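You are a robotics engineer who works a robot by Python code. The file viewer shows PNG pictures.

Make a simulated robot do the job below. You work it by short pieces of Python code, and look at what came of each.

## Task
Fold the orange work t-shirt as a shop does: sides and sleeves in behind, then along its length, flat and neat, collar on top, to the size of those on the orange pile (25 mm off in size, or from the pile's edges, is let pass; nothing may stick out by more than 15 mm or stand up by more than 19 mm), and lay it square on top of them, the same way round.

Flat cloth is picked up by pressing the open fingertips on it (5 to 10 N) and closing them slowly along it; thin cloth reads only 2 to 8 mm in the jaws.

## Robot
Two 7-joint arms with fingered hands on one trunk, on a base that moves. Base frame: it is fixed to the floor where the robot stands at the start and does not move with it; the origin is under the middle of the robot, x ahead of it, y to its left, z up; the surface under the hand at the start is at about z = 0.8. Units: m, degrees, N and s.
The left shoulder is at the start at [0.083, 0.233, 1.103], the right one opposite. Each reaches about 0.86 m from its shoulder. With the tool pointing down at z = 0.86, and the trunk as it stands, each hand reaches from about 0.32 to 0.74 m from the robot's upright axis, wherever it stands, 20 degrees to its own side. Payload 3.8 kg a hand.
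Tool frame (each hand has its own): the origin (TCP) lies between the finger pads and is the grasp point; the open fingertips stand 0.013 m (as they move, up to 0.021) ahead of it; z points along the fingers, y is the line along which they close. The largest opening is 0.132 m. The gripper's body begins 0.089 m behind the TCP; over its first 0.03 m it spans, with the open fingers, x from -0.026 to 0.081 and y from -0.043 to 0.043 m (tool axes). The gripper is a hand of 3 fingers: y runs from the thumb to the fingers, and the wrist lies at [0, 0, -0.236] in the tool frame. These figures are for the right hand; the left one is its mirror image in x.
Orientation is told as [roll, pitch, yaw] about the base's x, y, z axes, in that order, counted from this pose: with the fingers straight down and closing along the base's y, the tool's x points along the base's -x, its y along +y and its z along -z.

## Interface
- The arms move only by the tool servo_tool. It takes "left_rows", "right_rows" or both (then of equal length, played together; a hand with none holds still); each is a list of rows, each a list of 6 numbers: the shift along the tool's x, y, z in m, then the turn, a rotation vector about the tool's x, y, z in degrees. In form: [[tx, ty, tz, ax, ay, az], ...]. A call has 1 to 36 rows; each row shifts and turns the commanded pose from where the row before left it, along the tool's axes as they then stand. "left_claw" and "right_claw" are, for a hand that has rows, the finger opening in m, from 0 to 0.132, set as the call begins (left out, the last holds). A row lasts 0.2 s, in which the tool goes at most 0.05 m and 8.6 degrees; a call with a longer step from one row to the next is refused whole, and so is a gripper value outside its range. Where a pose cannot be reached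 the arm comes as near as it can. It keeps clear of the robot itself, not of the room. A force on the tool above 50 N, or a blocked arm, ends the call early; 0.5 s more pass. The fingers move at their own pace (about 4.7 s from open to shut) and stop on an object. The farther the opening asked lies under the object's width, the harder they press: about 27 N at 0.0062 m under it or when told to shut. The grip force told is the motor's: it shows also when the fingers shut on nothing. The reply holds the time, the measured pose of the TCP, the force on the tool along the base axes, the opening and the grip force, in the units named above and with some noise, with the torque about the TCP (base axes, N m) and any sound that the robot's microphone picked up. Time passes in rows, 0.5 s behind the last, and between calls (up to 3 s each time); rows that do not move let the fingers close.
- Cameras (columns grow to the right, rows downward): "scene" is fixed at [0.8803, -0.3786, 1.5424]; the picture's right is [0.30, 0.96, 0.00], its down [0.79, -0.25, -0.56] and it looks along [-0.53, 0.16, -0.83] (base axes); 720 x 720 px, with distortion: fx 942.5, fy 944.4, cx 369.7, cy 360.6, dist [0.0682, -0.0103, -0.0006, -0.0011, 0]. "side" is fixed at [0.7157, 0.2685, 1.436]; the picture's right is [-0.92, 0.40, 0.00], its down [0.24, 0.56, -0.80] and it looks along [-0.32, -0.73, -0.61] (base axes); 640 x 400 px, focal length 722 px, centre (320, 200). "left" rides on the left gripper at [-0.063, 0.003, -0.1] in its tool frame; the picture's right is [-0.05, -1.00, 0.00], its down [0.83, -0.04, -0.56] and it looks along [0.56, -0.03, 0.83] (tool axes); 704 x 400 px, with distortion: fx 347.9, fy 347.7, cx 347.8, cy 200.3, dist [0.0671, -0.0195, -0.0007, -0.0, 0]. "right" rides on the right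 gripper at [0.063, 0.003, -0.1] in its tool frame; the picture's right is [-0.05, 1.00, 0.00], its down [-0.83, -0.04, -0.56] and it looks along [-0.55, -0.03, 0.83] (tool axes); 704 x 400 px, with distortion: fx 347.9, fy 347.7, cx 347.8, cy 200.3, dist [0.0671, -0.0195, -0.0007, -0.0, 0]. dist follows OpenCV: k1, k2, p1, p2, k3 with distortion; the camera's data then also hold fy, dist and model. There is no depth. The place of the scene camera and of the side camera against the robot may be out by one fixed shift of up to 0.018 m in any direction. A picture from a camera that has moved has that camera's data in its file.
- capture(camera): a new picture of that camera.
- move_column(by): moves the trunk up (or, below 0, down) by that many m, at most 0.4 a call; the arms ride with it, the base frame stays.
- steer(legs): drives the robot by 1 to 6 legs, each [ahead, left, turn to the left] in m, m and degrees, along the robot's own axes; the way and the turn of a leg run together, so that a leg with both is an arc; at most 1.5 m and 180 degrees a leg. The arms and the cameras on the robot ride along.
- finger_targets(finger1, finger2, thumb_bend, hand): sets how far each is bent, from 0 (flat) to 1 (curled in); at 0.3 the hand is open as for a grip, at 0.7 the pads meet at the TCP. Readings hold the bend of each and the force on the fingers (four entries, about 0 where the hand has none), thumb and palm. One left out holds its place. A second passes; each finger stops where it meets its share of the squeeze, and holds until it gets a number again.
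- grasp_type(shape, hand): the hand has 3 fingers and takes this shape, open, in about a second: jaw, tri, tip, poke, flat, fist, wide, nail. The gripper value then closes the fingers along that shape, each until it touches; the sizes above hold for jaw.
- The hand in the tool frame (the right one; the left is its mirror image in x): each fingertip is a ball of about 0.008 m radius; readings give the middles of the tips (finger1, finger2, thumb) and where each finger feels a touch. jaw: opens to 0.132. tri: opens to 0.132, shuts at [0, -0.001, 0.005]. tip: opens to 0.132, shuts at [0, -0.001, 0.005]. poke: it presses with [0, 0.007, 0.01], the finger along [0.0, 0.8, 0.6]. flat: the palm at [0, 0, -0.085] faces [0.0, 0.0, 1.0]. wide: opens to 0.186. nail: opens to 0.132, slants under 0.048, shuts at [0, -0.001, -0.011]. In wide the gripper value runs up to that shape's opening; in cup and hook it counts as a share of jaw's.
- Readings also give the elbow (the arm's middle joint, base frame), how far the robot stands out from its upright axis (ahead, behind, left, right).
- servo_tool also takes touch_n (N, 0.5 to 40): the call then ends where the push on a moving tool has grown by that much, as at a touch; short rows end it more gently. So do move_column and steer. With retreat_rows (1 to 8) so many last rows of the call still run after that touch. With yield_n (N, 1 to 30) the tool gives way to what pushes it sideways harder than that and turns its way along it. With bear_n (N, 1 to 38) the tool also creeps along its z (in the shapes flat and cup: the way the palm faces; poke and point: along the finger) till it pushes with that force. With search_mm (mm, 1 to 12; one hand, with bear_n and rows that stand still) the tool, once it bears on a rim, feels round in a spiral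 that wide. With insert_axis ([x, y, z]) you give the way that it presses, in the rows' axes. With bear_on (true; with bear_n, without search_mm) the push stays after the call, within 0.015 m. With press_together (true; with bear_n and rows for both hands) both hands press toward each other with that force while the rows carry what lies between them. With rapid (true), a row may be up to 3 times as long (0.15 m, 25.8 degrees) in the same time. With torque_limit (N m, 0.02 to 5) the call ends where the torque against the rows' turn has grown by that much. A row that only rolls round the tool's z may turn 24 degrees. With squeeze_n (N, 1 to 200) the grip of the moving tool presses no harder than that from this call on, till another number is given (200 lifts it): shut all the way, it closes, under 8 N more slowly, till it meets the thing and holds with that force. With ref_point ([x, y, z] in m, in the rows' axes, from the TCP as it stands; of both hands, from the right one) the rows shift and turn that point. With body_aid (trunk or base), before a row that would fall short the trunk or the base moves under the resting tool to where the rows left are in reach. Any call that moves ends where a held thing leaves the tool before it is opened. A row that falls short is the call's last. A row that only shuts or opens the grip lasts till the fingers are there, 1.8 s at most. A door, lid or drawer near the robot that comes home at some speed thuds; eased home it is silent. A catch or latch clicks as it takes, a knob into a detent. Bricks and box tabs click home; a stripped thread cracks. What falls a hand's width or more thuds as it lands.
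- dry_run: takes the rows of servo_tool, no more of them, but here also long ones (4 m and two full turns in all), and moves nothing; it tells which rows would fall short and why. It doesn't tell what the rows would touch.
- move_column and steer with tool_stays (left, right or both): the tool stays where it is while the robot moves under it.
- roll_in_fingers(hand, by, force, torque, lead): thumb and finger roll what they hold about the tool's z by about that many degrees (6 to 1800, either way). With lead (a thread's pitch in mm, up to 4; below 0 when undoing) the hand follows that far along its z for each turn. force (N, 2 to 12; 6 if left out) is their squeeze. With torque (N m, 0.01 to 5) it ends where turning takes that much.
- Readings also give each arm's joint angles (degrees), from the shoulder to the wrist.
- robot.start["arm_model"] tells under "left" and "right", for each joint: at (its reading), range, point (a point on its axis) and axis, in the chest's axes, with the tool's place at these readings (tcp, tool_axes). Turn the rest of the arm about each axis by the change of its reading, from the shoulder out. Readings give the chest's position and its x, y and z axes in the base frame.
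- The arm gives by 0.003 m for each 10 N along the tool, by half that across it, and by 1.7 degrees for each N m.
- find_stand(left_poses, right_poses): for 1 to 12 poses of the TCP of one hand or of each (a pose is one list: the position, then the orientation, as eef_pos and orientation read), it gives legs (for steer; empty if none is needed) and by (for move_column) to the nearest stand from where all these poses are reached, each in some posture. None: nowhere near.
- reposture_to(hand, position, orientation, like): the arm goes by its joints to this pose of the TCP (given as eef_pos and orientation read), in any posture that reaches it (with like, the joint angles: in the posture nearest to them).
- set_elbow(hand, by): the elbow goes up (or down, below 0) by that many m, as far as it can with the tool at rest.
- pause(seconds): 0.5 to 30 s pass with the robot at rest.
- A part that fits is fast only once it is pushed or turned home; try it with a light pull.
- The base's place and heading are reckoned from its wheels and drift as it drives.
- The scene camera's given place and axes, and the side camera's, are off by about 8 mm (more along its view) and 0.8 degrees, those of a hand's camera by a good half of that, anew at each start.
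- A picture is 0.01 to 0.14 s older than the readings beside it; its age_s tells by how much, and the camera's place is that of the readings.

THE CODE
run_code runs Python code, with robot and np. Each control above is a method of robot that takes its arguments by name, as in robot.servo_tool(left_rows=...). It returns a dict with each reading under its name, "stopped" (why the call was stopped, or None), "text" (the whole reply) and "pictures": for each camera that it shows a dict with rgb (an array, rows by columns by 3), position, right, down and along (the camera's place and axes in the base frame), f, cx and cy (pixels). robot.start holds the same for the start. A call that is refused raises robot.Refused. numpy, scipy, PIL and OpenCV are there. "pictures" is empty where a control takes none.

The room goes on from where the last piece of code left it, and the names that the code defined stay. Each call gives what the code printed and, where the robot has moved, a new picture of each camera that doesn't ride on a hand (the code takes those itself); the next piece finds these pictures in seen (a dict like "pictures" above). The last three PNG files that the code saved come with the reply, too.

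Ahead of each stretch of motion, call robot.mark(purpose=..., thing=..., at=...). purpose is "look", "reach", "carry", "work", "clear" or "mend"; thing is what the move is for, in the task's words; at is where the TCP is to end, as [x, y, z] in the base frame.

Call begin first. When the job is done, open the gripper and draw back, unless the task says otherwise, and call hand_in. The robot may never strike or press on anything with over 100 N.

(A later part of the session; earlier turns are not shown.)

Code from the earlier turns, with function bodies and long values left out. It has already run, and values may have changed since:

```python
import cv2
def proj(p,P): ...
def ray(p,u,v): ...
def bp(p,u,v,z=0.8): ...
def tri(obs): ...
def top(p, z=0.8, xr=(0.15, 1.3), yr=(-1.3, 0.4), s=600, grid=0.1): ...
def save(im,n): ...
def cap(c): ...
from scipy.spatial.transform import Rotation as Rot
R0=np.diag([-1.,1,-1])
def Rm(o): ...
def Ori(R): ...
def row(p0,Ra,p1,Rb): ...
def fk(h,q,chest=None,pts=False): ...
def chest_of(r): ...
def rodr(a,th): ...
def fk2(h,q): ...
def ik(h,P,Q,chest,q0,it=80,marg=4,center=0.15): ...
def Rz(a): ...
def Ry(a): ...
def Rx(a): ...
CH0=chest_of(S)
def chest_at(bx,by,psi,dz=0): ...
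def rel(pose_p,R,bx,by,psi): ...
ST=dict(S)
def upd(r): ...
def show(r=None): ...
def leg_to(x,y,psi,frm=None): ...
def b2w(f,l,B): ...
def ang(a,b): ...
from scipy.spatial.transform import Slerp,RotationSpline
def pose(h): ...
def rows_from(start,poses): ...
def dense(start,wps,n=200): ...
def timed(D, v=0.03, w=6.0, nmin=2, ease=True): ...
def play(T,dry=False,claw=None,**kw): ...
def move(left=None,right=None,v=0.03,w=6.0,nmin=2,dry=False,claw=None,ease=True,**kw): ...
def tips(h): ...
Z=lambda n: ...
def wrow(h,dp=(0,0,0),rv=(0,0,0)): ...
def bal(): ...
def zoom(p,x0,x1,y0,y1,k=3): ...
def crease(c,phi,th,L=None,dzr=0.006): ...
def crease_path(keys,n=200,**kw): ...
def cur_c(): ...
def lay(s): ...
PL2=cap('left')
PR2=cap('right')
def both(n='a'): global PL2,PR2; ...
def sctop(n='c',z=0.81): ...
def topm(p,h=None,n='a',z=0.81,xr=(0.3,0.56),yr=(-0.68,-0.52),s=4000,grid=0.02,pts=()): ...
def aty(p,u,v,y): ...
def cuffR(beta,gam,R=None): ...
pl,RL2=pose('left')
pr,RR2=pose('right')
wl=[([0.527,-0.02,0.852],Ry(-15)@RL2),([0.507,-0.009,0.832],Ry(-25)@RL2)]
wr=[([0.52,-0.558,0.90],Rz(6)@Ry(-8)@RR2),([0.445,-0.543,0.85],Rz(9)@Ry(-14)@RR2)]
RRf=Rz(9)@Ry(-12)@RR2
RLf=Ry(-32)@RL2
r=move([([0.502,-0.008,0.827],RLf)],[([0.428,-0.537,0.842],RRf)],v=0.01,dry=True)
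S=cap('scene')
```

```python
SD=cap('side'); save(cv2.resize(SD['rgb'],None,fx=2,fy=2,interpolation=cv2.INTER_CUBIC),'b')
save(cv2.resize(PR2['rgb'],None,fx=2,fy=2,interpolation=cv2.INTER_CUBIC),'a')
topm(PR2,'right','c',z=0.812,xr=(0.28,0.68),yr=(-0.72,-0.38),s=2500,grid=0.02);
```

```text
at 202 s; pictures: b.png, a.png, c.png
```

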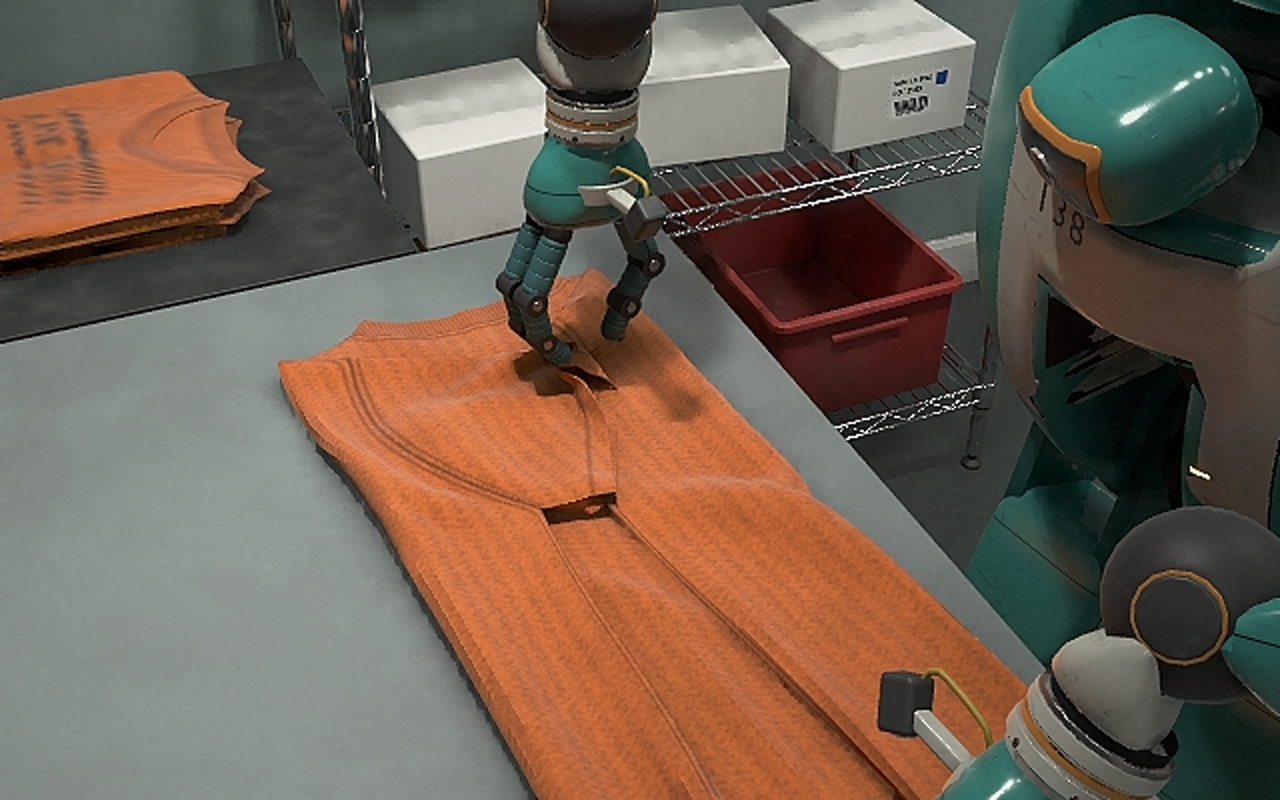

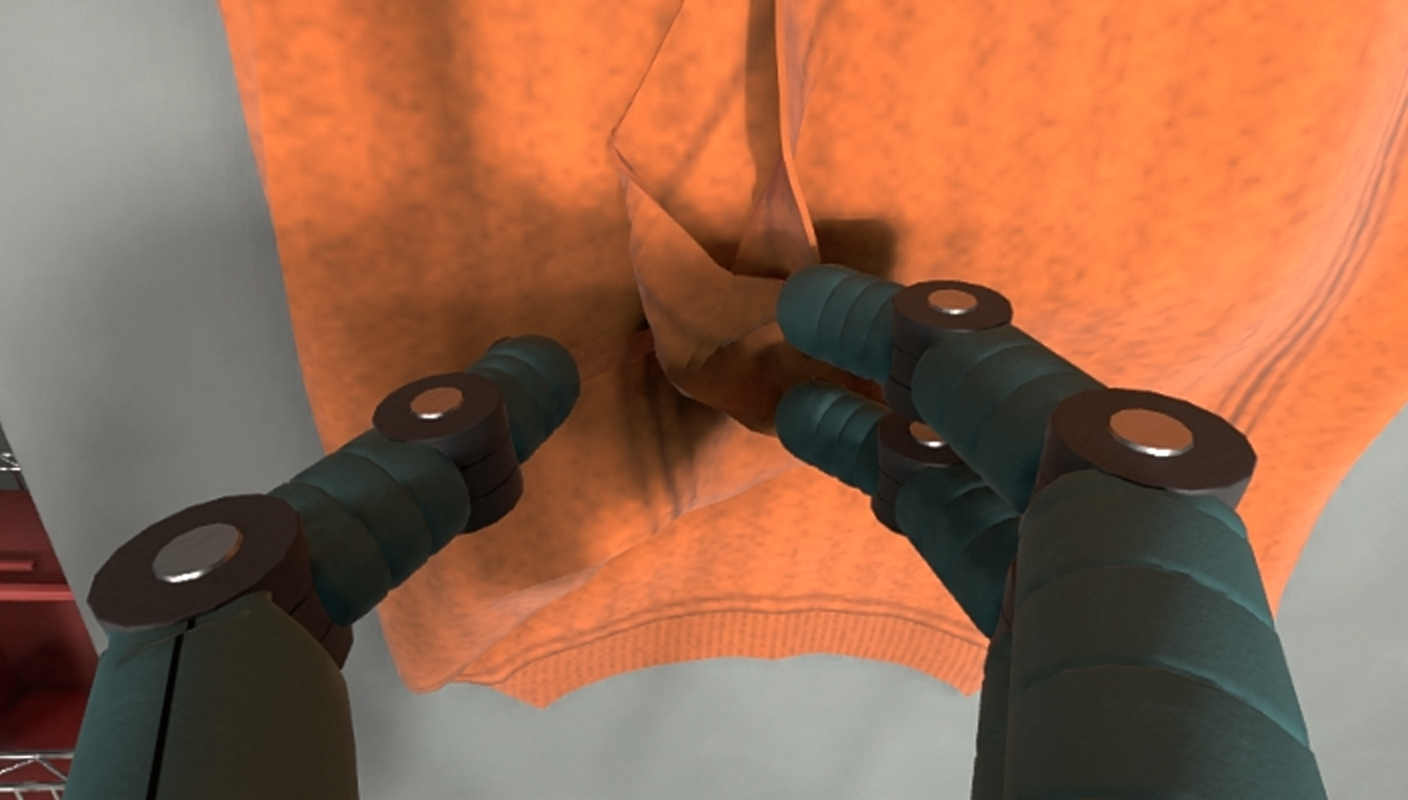

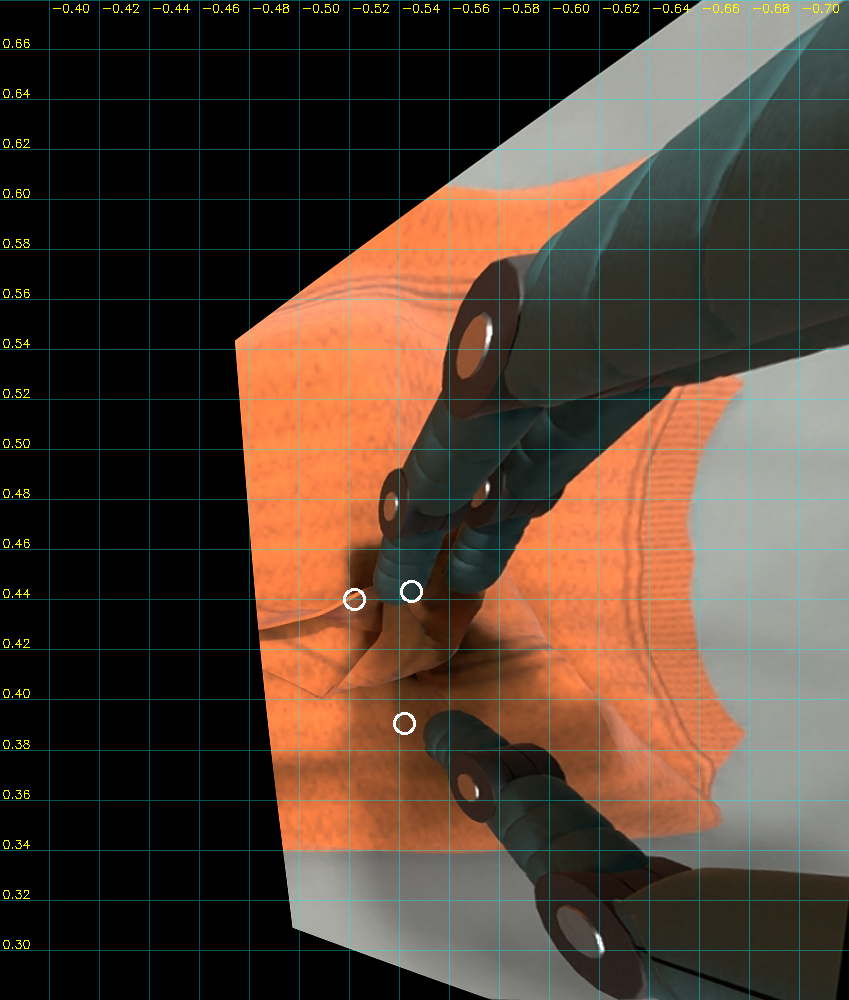

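```python
pl,Rl=pose('left');pr,Rr=pose('right')
RLv=Rz(-86)@R0; RRv=Rz(-81)@R0
L=[([0.497,-0.008,0.825],Ry(-6)@RLv),([0.470,-0.009,0.823],RLv),([0.440,-0.010,0.825],RLv),([0.425,-0.005,0.87],Rz(8)@RLv),([0.44,0.0,0.93],Rz(25)@RLv)]
Rr_=[([0.412,-0.538,0.844],RRv),([0.388,-0.538,0.843],Ry(8)@RRv),([0.362,-0.538,0.845],Ry(15)@RRv),([0.37,-0.54,0.885],Rz(8)@Ry(14)@RRv),([0.43,-0.54,0.94],Rz(25)@RRv)]
r=move(left=L,right=Rr_,v=0.015,w=6,dry=True)
print(Ori(Ry(-6)@RLv),Ori(Ry(15)@RRv))
```

```text
20 rows: every row is in reach []
[  5.985  -0.418 -86.022] [-14.824   2.32  -81.302]
at 202 s; pictures: scene, side
```

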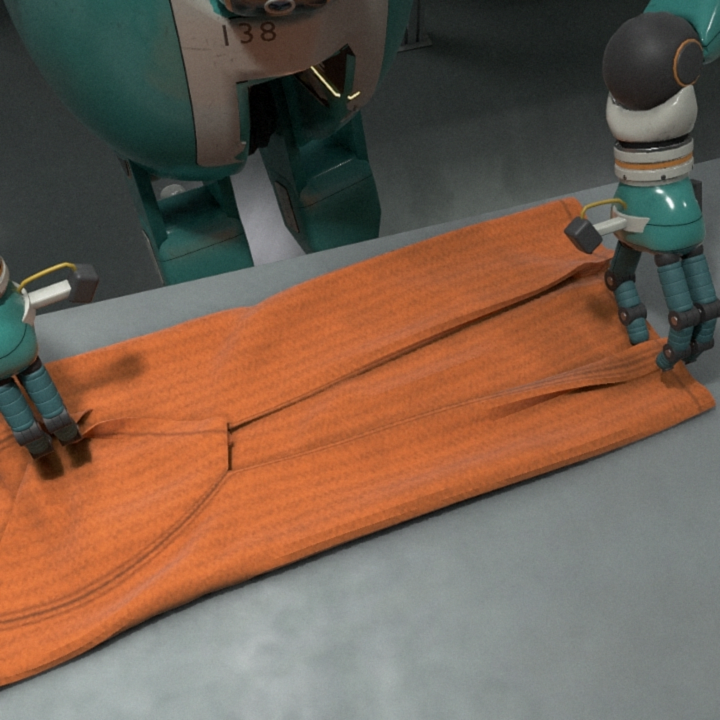

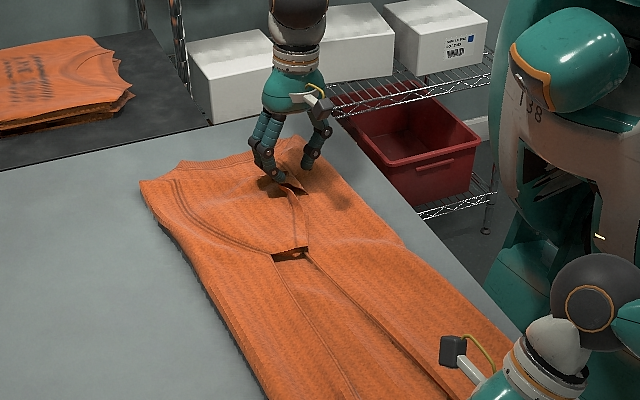

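```python
robot.mark(purpose='work',thing='orange t-shirt: brush the folded sleeve and side flat',at=[0.362,-0.538,0.845])
r=move(left=L[:3],right=Rr_[:3],v=0.012,w=6)
bal();both();sctop()
```

```text
t 204.3 stopped None base [0.0609, -0.2781, 12.8] chest [0.0446, -0.2818, 1.1822] 7.5
  left [0.44, -0.0098, 0.8248] [0.0, 0.1, -86.3] F [-0.2, -0.3, -0.3] w 0.0354 g 0.0 q [  70.   54.  -73.  104. -104.   79. -124.]
  right [0.3619, -0.5374, 0.845] [-14.6, 2.3, -81.7] F [-0.3, -0.2, -0.3] w 0.035 g 0.1 q [ 57.  91. -74. 131.  90. -71.  57.]
left F [-0.2 -0.3 -0.3] T [ 0.05 -0.04  0.  ] cop [0.08 0.1 ] ff [0.0, 0.1, 0.1, 0.1, 0.0, 0.1]
right F [-0.3 -0.2 -0.3] T [ 0.02 -0.04  0.  ] cop [0.08 0.04] ff [0.0, 0.1, 0.0, 0.1, 0.1, 0.0]
at 204 s; pictures: scene, side, a.png, c.png
```

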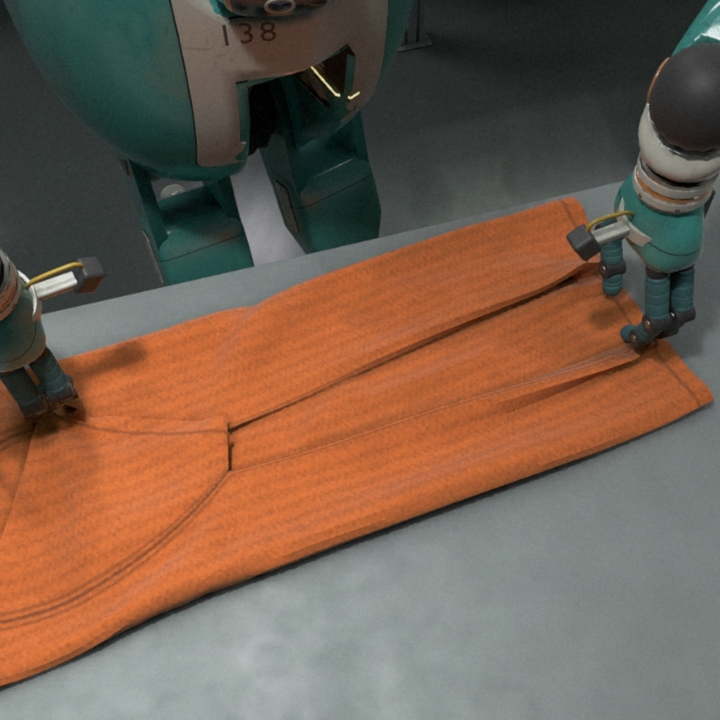

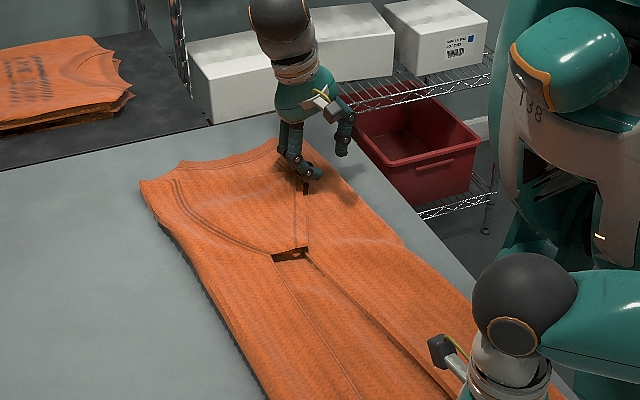

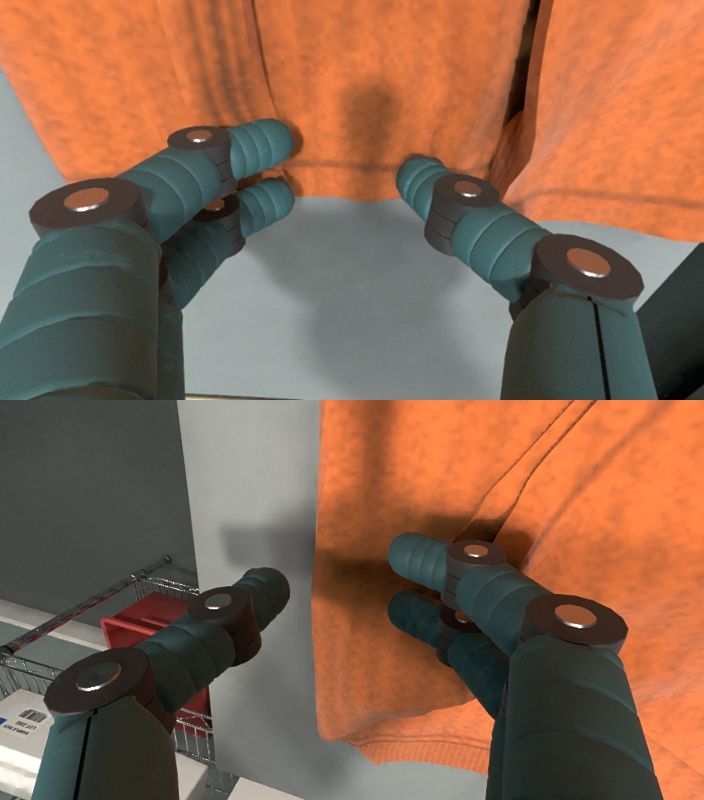

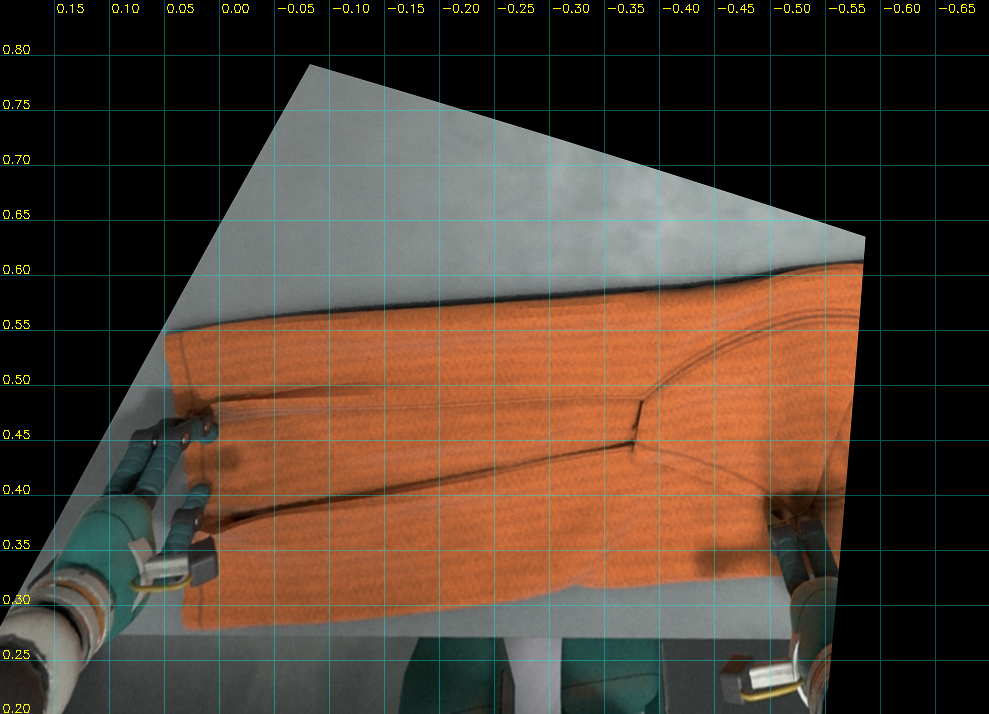

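```python
S=cap('scene');save(zoom(S,480,720,200,450,4),'a')
save(cv2.resize(PL2['rgb'],None,fx=2,fy=2,interpolation=cv2.INTER_CUBIC),'b')
SD=cap('side');save(zoom(SD,120,420,120,340,4),'c')
```

```text
at 204 s; pictures: a.png, b.png, c.png
```

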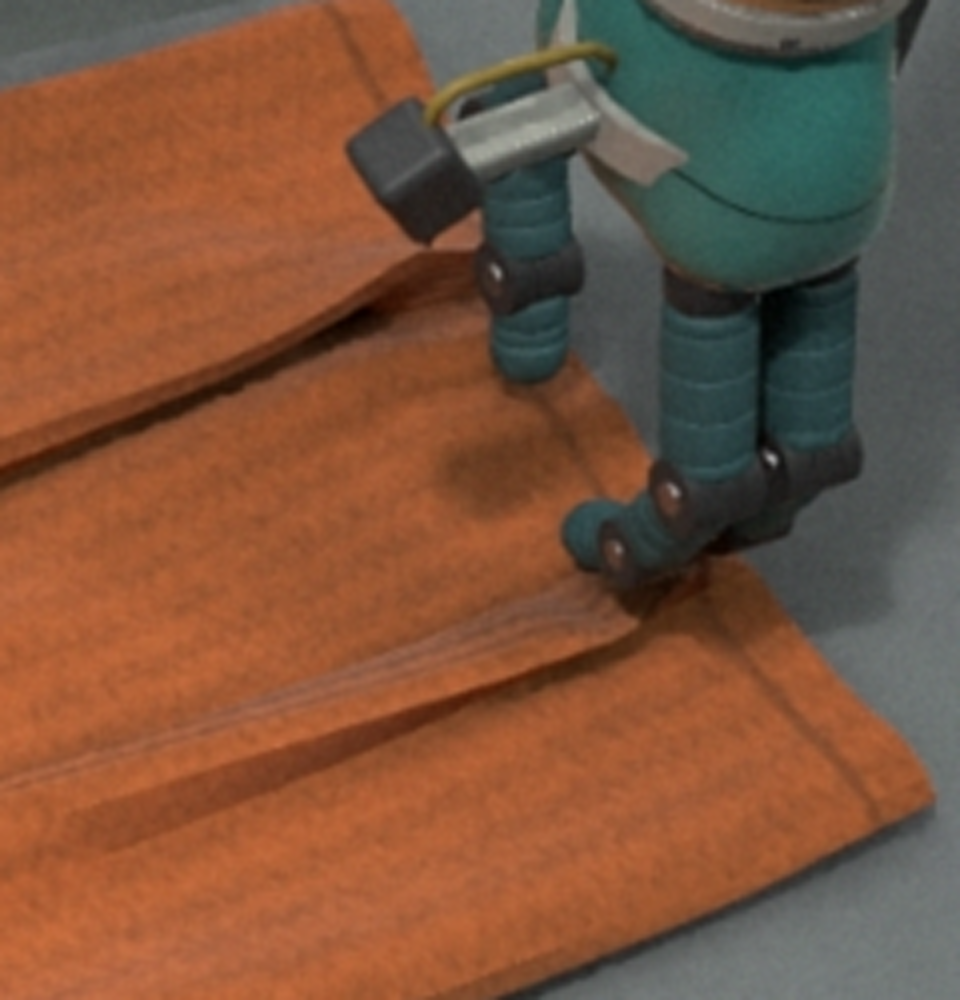

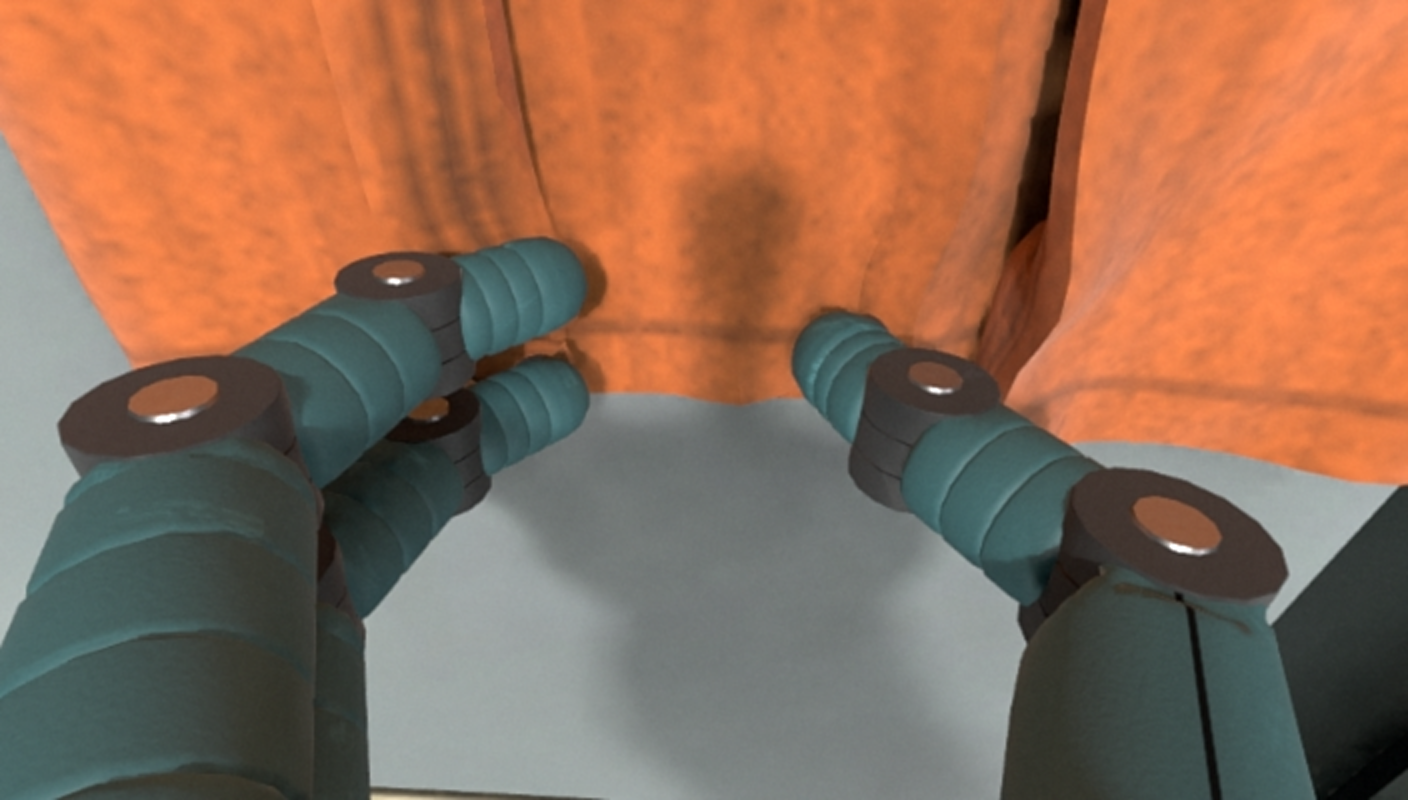

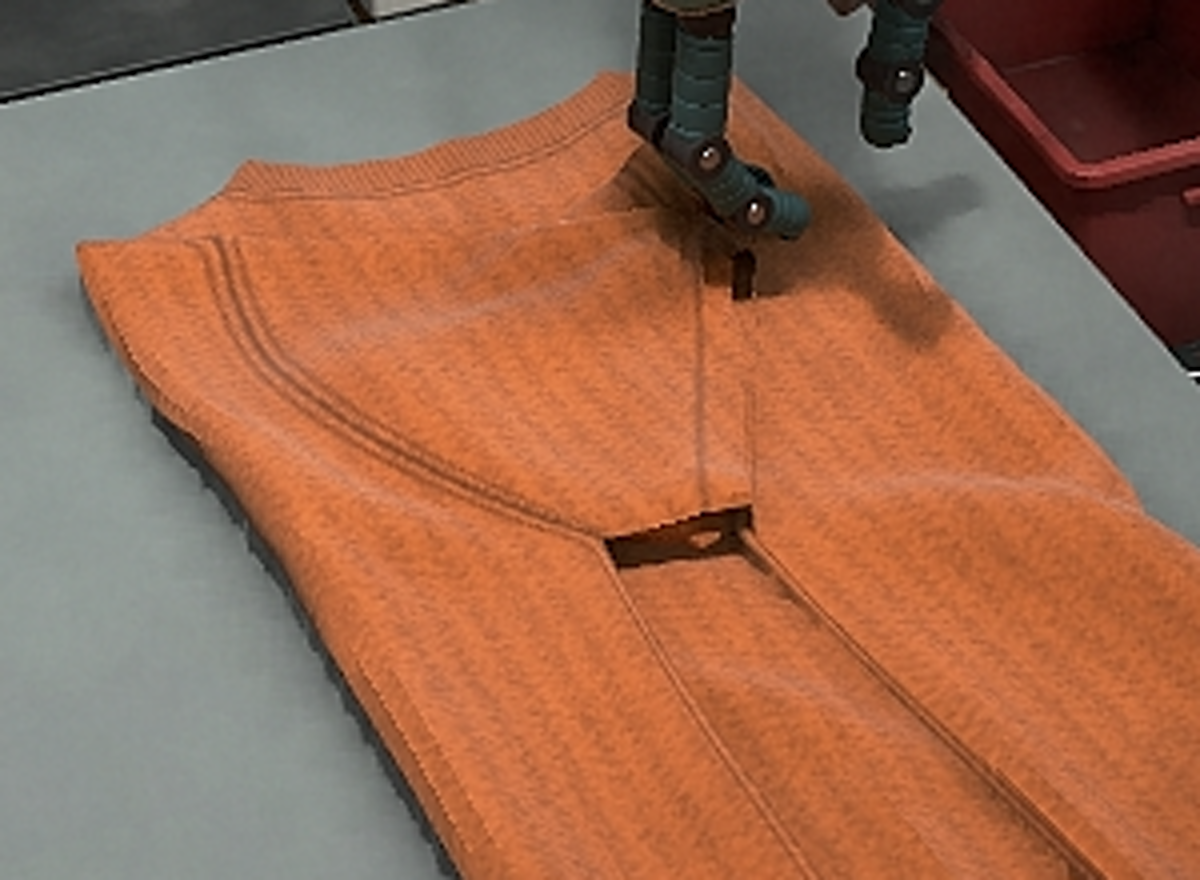

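```python
bx,by,bh=ST['robot x, y, heading'];c,C=chest_of(ST)
CHU=(Rz(-bh)@(c-[bx,by,0]),Rz(-bh)@C)
print(CHU,CH0)
def chest_up(bx,by,psi,dz=0):
    c,C=CHU;return np.array([bx,by,0])+Rz(psi)@(c+[0,0,dz]),Rz(psi)@C
def chain(h,keys,q0,verbose=True,n=8):
    # keys: list of (name,P,R,(bx,by,psi),u) u=1 trunk up,0 low
    q=np.array(q0,float);prev=None;out=[]
    for k in keys:
        nm,P,R,B,u=k;worst=(0,0)
        for s in (np.linspace(0,1,n+1)[1:] if prev else [1]):
            if prev:
                Pi=np.array(prev[1])*(1-s)+np.array(P)*s;Ri=Slerp([0,1],Rot.from_matrix([prev[2],R]))(s).as_matrix()
                Bi=np.array(prev[3])*(1-s)+np.array(B)*s;ui=prev[4]*(1-s)+u*s
            else: Pi,Ri,Bi,ui=P,R,B,u
            cu,Cu=chest_up(*Bi);cl,Cl=chest_at(*Bi)
            ch=(cu*ui+cl*(1-ui),Slerp([0,1],Rot.from_matrix([Cl,Cu]))(ui).as_matrix())
            q,e,a,pp=ik(h,Pi,Ri,ch,q,it=40)
            worst=(max(worst[0],e),max(worst[1],a))
        d=np.linalg.norm(pp[5]-pp[1])
        if verbose: print(f'  {h[0]} {nm:8s} q',np.round(q).astype(int),'err %.3f %.1f'%worst,'sw %.2f'%d,'elbow',np.round(pp[3],2))
        out.append((q.copy(),worst));prev=k
    return out
B0=(bx,by,bh)
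def keysfor(h,fl,S1=(0.04,0.2,-38),S2=(0.04,-0.5,-25),S3=(0.1,-0.8,-12)):
    far=h=='left';F=Rz(fl)
    p0,Rn=pose(h)
    ph=[0.515,0.0,0.815] if far else [0.305,-0.015,0.82]
    pe=[0.58,-0.615,0.84] if far else [0.37,-0.635,0.84]
    pf=[0.59,-0.875,0.87] if far else [0.59,-1.085,0.87]
    mid=(np.array(ph)+pe)/2+[0,0,0.2]
    Y=Rz(6)
    K=[('now',p0,Rn,B0,1),('up',p0+[0.03,0,0.1],Rz(-40+fl/2)@R0 if fl else Rz(-40)@R0,B0,1),
       ('hem',ph,Y@F@R0,S1,1),('mid',mid,Y@Rx(0)@F@R0,((S1[0]+S2[0])/2,(S1[1]+S2[1])/2,(S1[2]+S2[2])/2),1),
       ('lay',pe,Y@Rx(35)@F@R0,S2,1),('pinch',np.array(pe)-[0,0,0.02],Y@F@R0,S2,1),
       ('hang',np.array(pe)+[-0.02,0.2,0.36],Y@F@R0,S2,1),
       ('turn',[0.62,-0.72,1.22] if far else [0.52,-0.9,1.22],Rz(60)@Rx(15)@F@R0,(0.07,-0.65,-18),1),
       ('touch',np.array(pf)+[0.27,0,0.33],Rz(90)@Rx(45)@F@R0,S3,1),('end',pf,Rz(90)@Rx(45)@F@R0,S3,1)]
    return K
print((Rx(35)@R0)[:,2],(Rz(90)@Rx(45)@R0)[:,2])
for h in('left','right'):
    for fl in(0,-179.9):
        print(h,fl);chain(h,keysfor(h,fl),ST[h+'_joint angles'])
```

```text
(array([-0.017,  0.   ,  1.182]), array([[ 0.991, -0.001,  0.13 ],
       [ 0.001,  1.   ,  0.   ],
       [-0.13 ,  0.   ,  0.992]])) (array([ 0.037, -0.   ,  1.09 ]), array([[ 0.905,  0.   ,  0.425],
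       [ 0.   ,  1.   ,  0.   ],
       [-0.425,  0.   ,  0.905]]))
[ 0.     0.574 -0.819] [-0.707  0.    -0.707]
left 0
  l now      q [  78   55  -84  104  -99   72 -123] err 0.000 0.0 sw 0.43 elbow [0.25 0.2  1.16]
  l up       q [ 94  58 -89 101 -84  75 -81] err 0.000 0.0 sw 0.44 elbow [0.26 0.19 1.24]
  l hem      q [ 85  43 -90  83 -92  69  12] err 0.000 0.0 sw 0.50 elbow [0.51 0.28 1.16]
  l mid      q [108  50 -92  83 -71  82   0] err 0.000 0.0 sw 0.50 elbow [ 0.49 -0.02  1.3 ]
  l lay      q [ 89   3 -94  16 -92 102 -29] err 0.015 2.2 sw 0.62 elbow [ 0.39 -0.52  1.12]
  l pinch    q [ 86  37 -90  70 -87  70  -9] err 0.007 1.0 sw 0.54 elbow [ 0.48 -0.35  1.16]
  l hang     q [126  78 -94  91 -61 100 -20] err 0.000 0.0 sw 0.48 elbow [ 0.41 -0.17  1.37]
  l turn     q [ 133   21 -143   27  -14  111    6] err 0.018 3.0 sw 0.62 elbow [ 0.41 -0.57  1.37]
  l touch    q [ 117   23 -134   12   -7  111   32] err 0.206 28.8 sw 0.62 elbow [ 0.47 -0.67  1.29]
  l end      q [  92    7 -125   13  -18  106   32] err 0.178 25.4 sw 0.62 elbow [ 0.46 -0.71  1.13]
left -179.9
  l now      q [  78   55  -84  104  -99   72 -123] err 0.000 0.0 sw 0.43 elbow [0.25 0.2  1.16]
  l up       q [  87   57  -78  103  -90   81 -168] err 0.004 1.4 sw 0.43 elbow [0.26 0.19 1.21]
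  l hem      q [  85   43  -91   83  -91   68 -168] err 0.000 0.0 sw 0.50 elbow [0.51 0.28 1.16]
  l mid      q [  95   51  -71   88  -84   93 -168] err 0.018 7.6 sw 0.49 elbow [0.51 0.01 1.24]
  l lay      q [  96   26 -104   58  -80   94 -168] err 0.072 23.4 sw 0.57 elbow [ 0.46 -0.42  1.19]
  l pinch    q [  98   43 -108   82  -88   57 -168] err 0.068 22.8 sw 0.51 elbow [ 0.48 -0.33  1.22]
  l hang     q [  97   75  -50  106  -71  111 -168] err 0.056 14.7 sw 0.42 elbow [ 0.45 -0.17  1.29]
  l turn     q [ 130   25 -125   29  -30  111 -168] err 0.042 10.3 sw 0.62 elbow [ 0.42 -0.56  1.37]
  l touch    q [ 117   23 -134   12   -7  111 -148] err 0.206 28.8 sw 0.62 elbow [ 0.47 -0.67  1.29]
  l end      q [  92    7 -124   13  -19  106 -148] err 0.178 25.4 sw 0.62 elbow [ 0.46 -0.71  1.13]
right 0
  r now      q [ 55  90 -73 131  90 -71  57] err 0.000 0.0 sw 0.31 elbow [ 0.31 -0.78  1.2 ]
  r up       q [  19   81   -6  140   88 -100   19] err 0.000 0.0 sw 0.27 elbow [ 0.26 -0.8   1.13]
  r hem      q [ 87  31 -91 108  78 -73 -38] err 0.000 0.0 sw 0.41 elbow [ 0.13 -0.24  1.15]
  r mid      q [112  39 -82 110 107 -81 -35] err 0.000 0.0 sw 0.40 elbow [ 0.17 -0.57  1.31]
  r lay      q [ 65  39 -68  97  97 -65 -59] err 0.000 0.0 sw 0.45 elbow [ 0.15 -0.96  1.07]
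  r pinch    q [ 87  27 -89 101  79 -74 -28] err 0.000 0.0 sw 0.44 elbow [ 0.24 -0.89  1.15]
  r hang     q [135  11 -67  74 122 -97 -24] err 0.000 0.0 sw 0.53 elbow [ 0.24 -0.71  1.38]
  r turn     q [ 130   32 -111   39  145 -111 -137] err 0.000 0.0 sw 0.60 elbow [ 0.28 -0.96  1.38]
  r touch    q [ 115   23  -96   17  117 -111 -168] err 0.236 35.6 sw 0.62 elbow [ 0.39 -1.07  1.3 ]
  r end      q [  88   20  -92   24  110 -111 -168] err 0.207 32.0 sw 0.62 elbow [ 0.39 -1.09  1.14]
right -179.9
  r now      q [ 55  90 -73 131  90 -71  57] err 0.000 0.0 sw 0.31 elbow [ 0.31 -0.78  1.2 ]
  r up       q [ 19  81  -6 140  88 -99 109] err 0.000 0.0 sw 0.27 elbow [ 0.26 -0.8   1.13]
  r hem      q [ 80  31 -84 108  74 -80 140] err 0.000 0.0 sw 0.41 elbow [ 0.12 -0.24  1.12]
  r mid      q [118  40 -89 110 111 -74 142] err 0.000 0.0 sw 0.40 elbow [ 0.16 -0.56  1.34]
  r lay      q [ 69  41 -73  98 101 -61 120] err 0.000 0.0 sw 0.45 elbow [ 0.16 -0.96  1.09]
  r pinch    q [ 78  26 -79 101  72 -83 150] err 0.000 0.0 sw 0.44 elbow [ 0.22 -0.89  1.1 ]
  r hang     q [140  13 -75  74 130 -92 152] err 0.000 0.0 sw 0.53 elbow [ 0.22 -0.7   1.41]
  r turn     q [ 130   32 -111   39  145 -111   43] err 0.000 0.0 sw 0.60 elbow [ 0.28 -0.96  1.38]
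  r touch    q [ 119   18 -143   11  160 -111   -3] err 0.240 33.4 sw 0.62 elbow [ 0.39 -1.05  1.29]
  r end      q [  93   12 -142   13  156 -110   -2] err 0.210 30.1 sw 0.62 elbow [ 0.39 -1.06  1.13]
at 204 s; pictures: none, as the robot has not moved
```

```python
save(zoom(SD,150,560,0,260,3),'a');save(zoom(PR2,0,330,100,400,3),'b')
print(bp(SD,485,232,0.0))
for z in(0.3,0.4,0.5,0.6,0.7):print(z,bp(SD,333,117,z),bp(SD,490,86,z),bp(SD,420,218,z-0.3),bp(SD,497,200,z-0.3))
```

```text
[-0.443 -1.103  0.   ]
0.3 [-0.086 -1.464  0.3  ] [-0.638 -1.437  0.3  ] [-0.293 -1.244  0.   ] [-0.571 -1.225  0.   ]
0.4 [-0.015 -1.312  0.4  ] [-0.519 -1.287  0.4  ] [-0.223 -1.138  0.1  ] [-0.482 -1.121  0.1  ]
0.5 [ 0.055 -1.159  0.5  ] [-0.4   -1.137  0.5  ] [-0.152 -1.033  0.2  ] [-0.392 -1.017  0.2  ]
0.6 [ 0.126 -1.007  0.6  ] [-0.281 -0.987  0.6  ] [-0.082 -0.928  0.3  ] [-0.303 -0.913  0.3  ]
0.7 [ 0.196 -0.854  0.7  ] [-0.161 -0.837  0.7  ] [-0.012 -0.823  0.4  ] [-0.213 -0.809  0.4  ]
at 204 s; pictures: a.png, b.png
```

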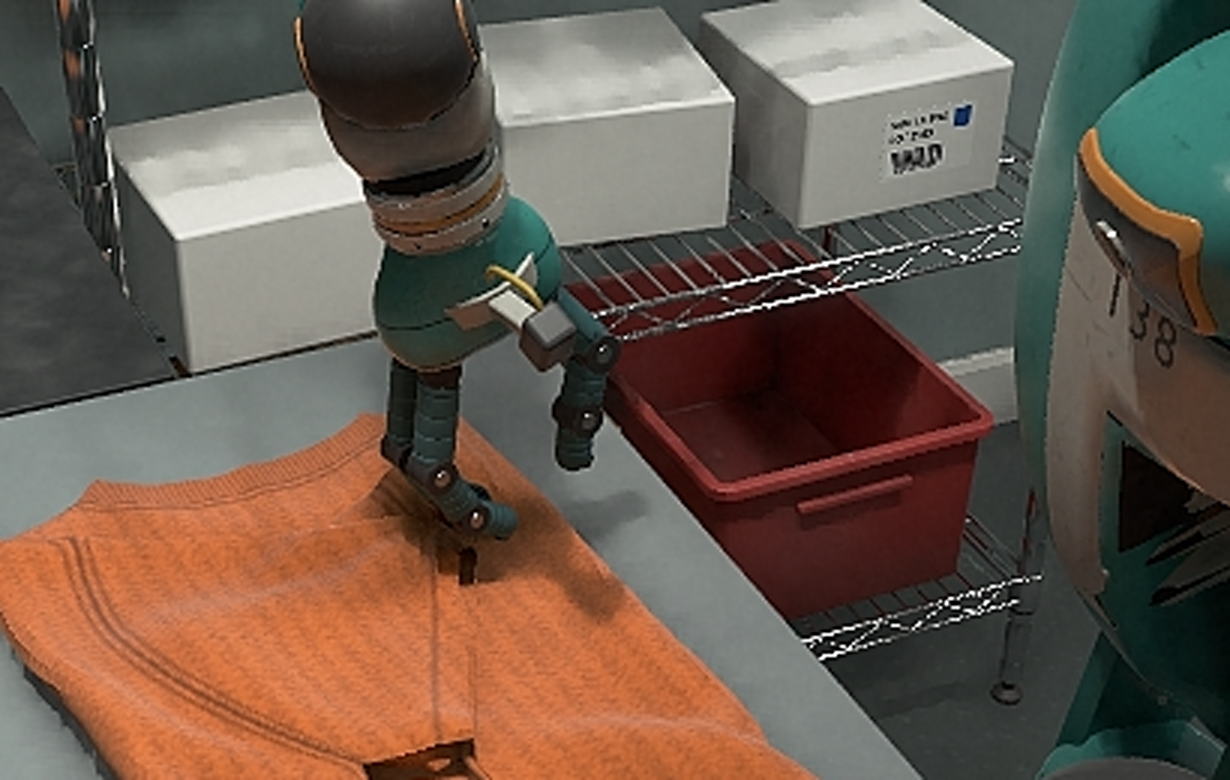

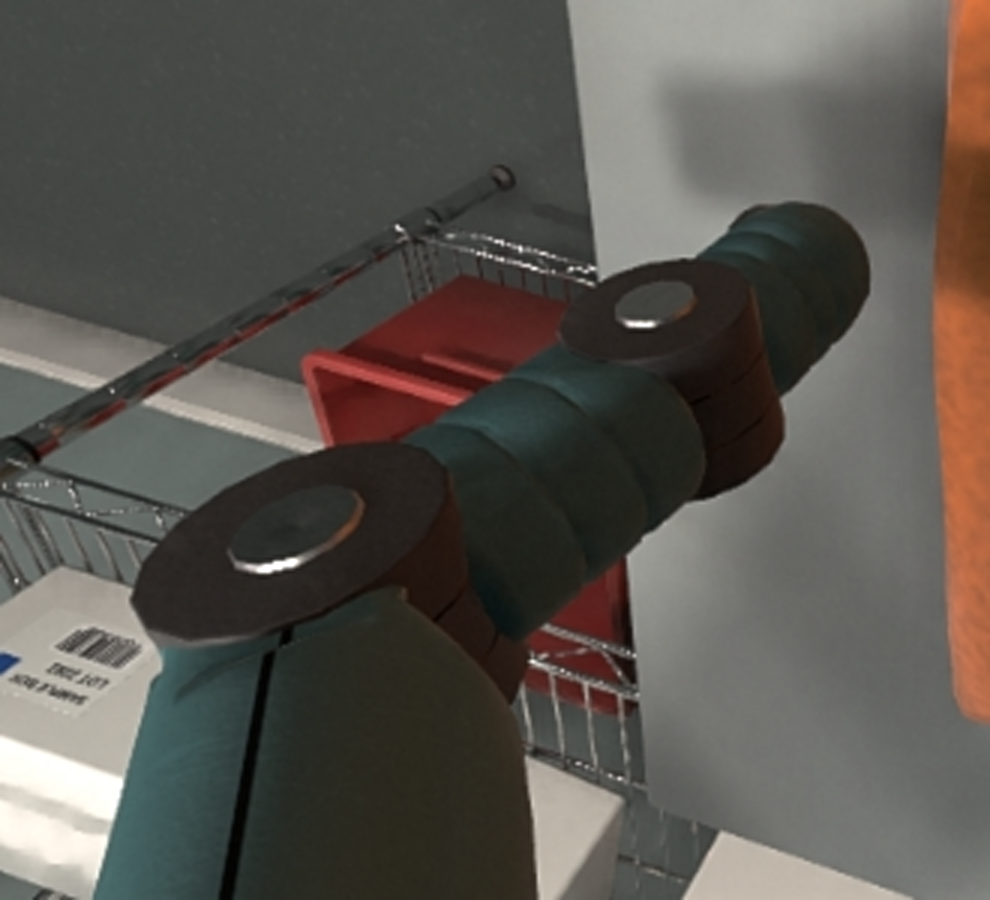

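```python
print(bp(PR2,503/3,100+177/3,0.0), tri([(SD,485,232),(PR2,503/3,100+177/3)]))
def bpy(p,u,v,y):
    o,d=ray(p,u,v);return o+d*(y-o[1])/d[1]
for uv in[(175,5),(182,60),(187,85)]: print('front post?',bpy(SD,*uv,-1.10), bpy(SD,*uv,-1.45))
for uv in[(140,5),(145,28)]: print('back post?',bpy(SD,*uv,-1.10), bpy(SD,*uv,-1.45),bpy(SD,*uv,-1.5))
print('deck',bpy(SD,345,105,-1.10),bpy(SD,488,75,-1.10))
print('post in hand cam',bpy(PR2,0,100+460/3,-1.10))
print('dark table corner',bp(SD,152,29,0.8),bp(SD,208,125,0.8))
print(ST['stands out'], robot.start.get('stands out'))
save(zoom(SD,100,260,0,140,6),'a')
```

```text
[-0.466 -1.11   0.   ] (array([-0.437, -1.091,  0.02 ]), [np.float64(0.008422285647267195), np.float64(0.008422285647267306)])
front post? [ 0.429 -1.1    0.877] [ 0.356 -1.45   0.734]
front post? [ 0.429 -1.1    0.758] [ 0.356 -1.45   0.585]
front post? [ 0.425 -1.1    0.699] [ 0.351 -1.45   0.511]
back post? [ 0.497 -1.1    0.888] [ 0.441 -1.45   0.748] [ 0.433 -1.5    0.728]
back post? [ 0.494 -1.1    0.841] [ 0.438 -1.45   0.688] [ 0.43  -1.5    0.666]
deck [ 0.051 -1.1    0.565] [-0.358 -1.1    0.559]
post in hand cam [-0.47  -1.1    0.535]
dark table corner [ 0.467 -1.182  0.8  ] [ 0.47  -0.762  0.8  ]
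[0.5, 0.28, 0.49, 0.62] [0.53, 0.28, 0.34, 0.61]
at 204 s; pictures: a.png
```

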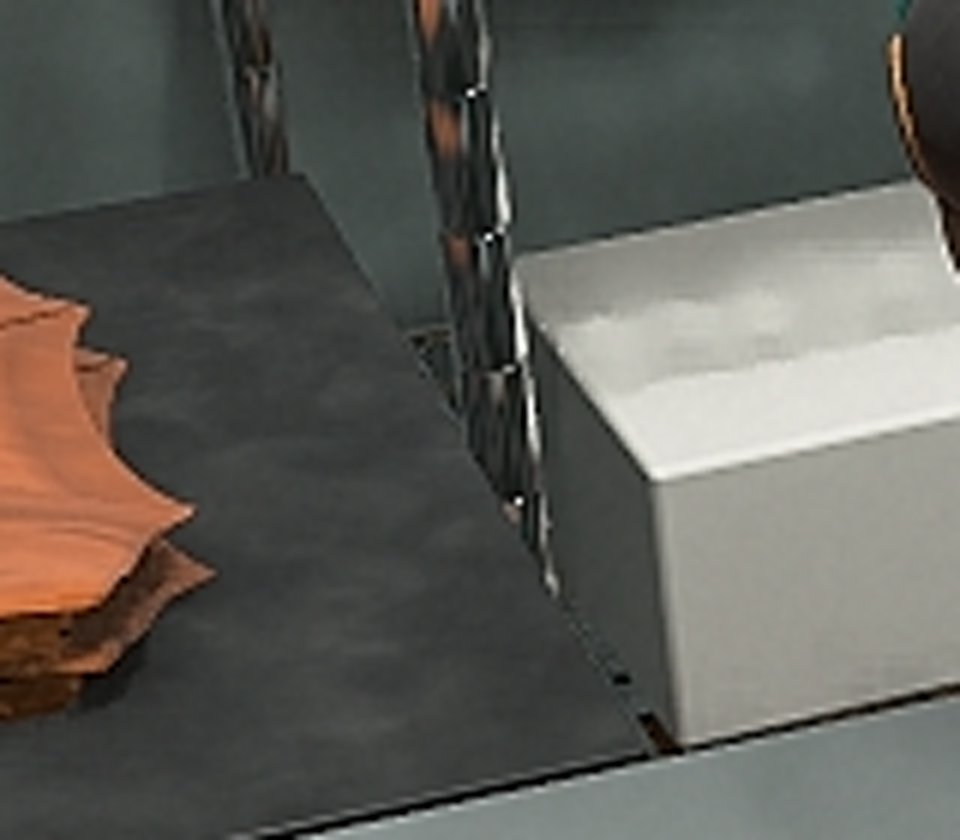

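```python
def xf(P,R,frm,to):
    # pose given in world with base at frm -> same relative pose with base at to
    A=Rz(to[2]-frm[2]);return np.array([to[0],to[1],0])+A@(np.array(P,float)-[frm[0],frm[1],0]),A@R
B0=tuple(ST['robot x, y, heading'])
Y6=Rz(6)@R0
for S1 in[(-0.02,0.03,-30),(-0.02,0.03,-20),(0.0,0.08,-30),(0.0,0.08,-20),(0.0,0.12,-35)]:
    Lw=[([0.515,0.0,0.93],Y6),([0.515,0.0,0.815],Y6),([0.527,-0.11,0.98],Y6)]
    Rw=[([0.31,-0.02,0.93],Y6),([0.32,-0.02,0.82],Y6),([0.332,-0.13,0.98],Y6)]
    Lx=[([0.42,-0.01,0.87],RLv)]+[xf(p,R,S1,B0) for p,R in Lw];Rx_=[([0.39,-0.53,0.90],Ry(10)@RRv)]+[xf(p,R,S1,B0) for p,R in Rw]
    print(S1,np.round(Lx[1][0],3),np.round(Rx_[1][0],3));r=move(left=Lx,right=Rx_,v=0.05,w=8,dry=True)
```

```text
(-0.02, 0.03, -30) [0.474 0.063 0.93 ] [ 0.337 -0.091  0.93 ]
27 rows: every row is in reach []
(-0.02, 0.03, -20) [ 0.527 -0.014  0.93 ] [ 0.365 -0.141  0.93 ]
26 rows: every row is in reach []
(0.0, 0.08, -30) [0.493 0.013 0.93 ] [ 0.356 -0.141  0.93 ]
27 rows: every row is in reach []
(0.0, 0.08, -20) [ 0.537 -0.066  0.93 ] [ 0.376 -0.194  0.93 ]
26 rows: every row is in reach []
(0.0, 0.12, -35) [0.496 0.023 0.93 ] [ 0.373 -0.142  0.93 ]
28 rows: every row is in reach []
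at 204 s; pictures: scene, side
```

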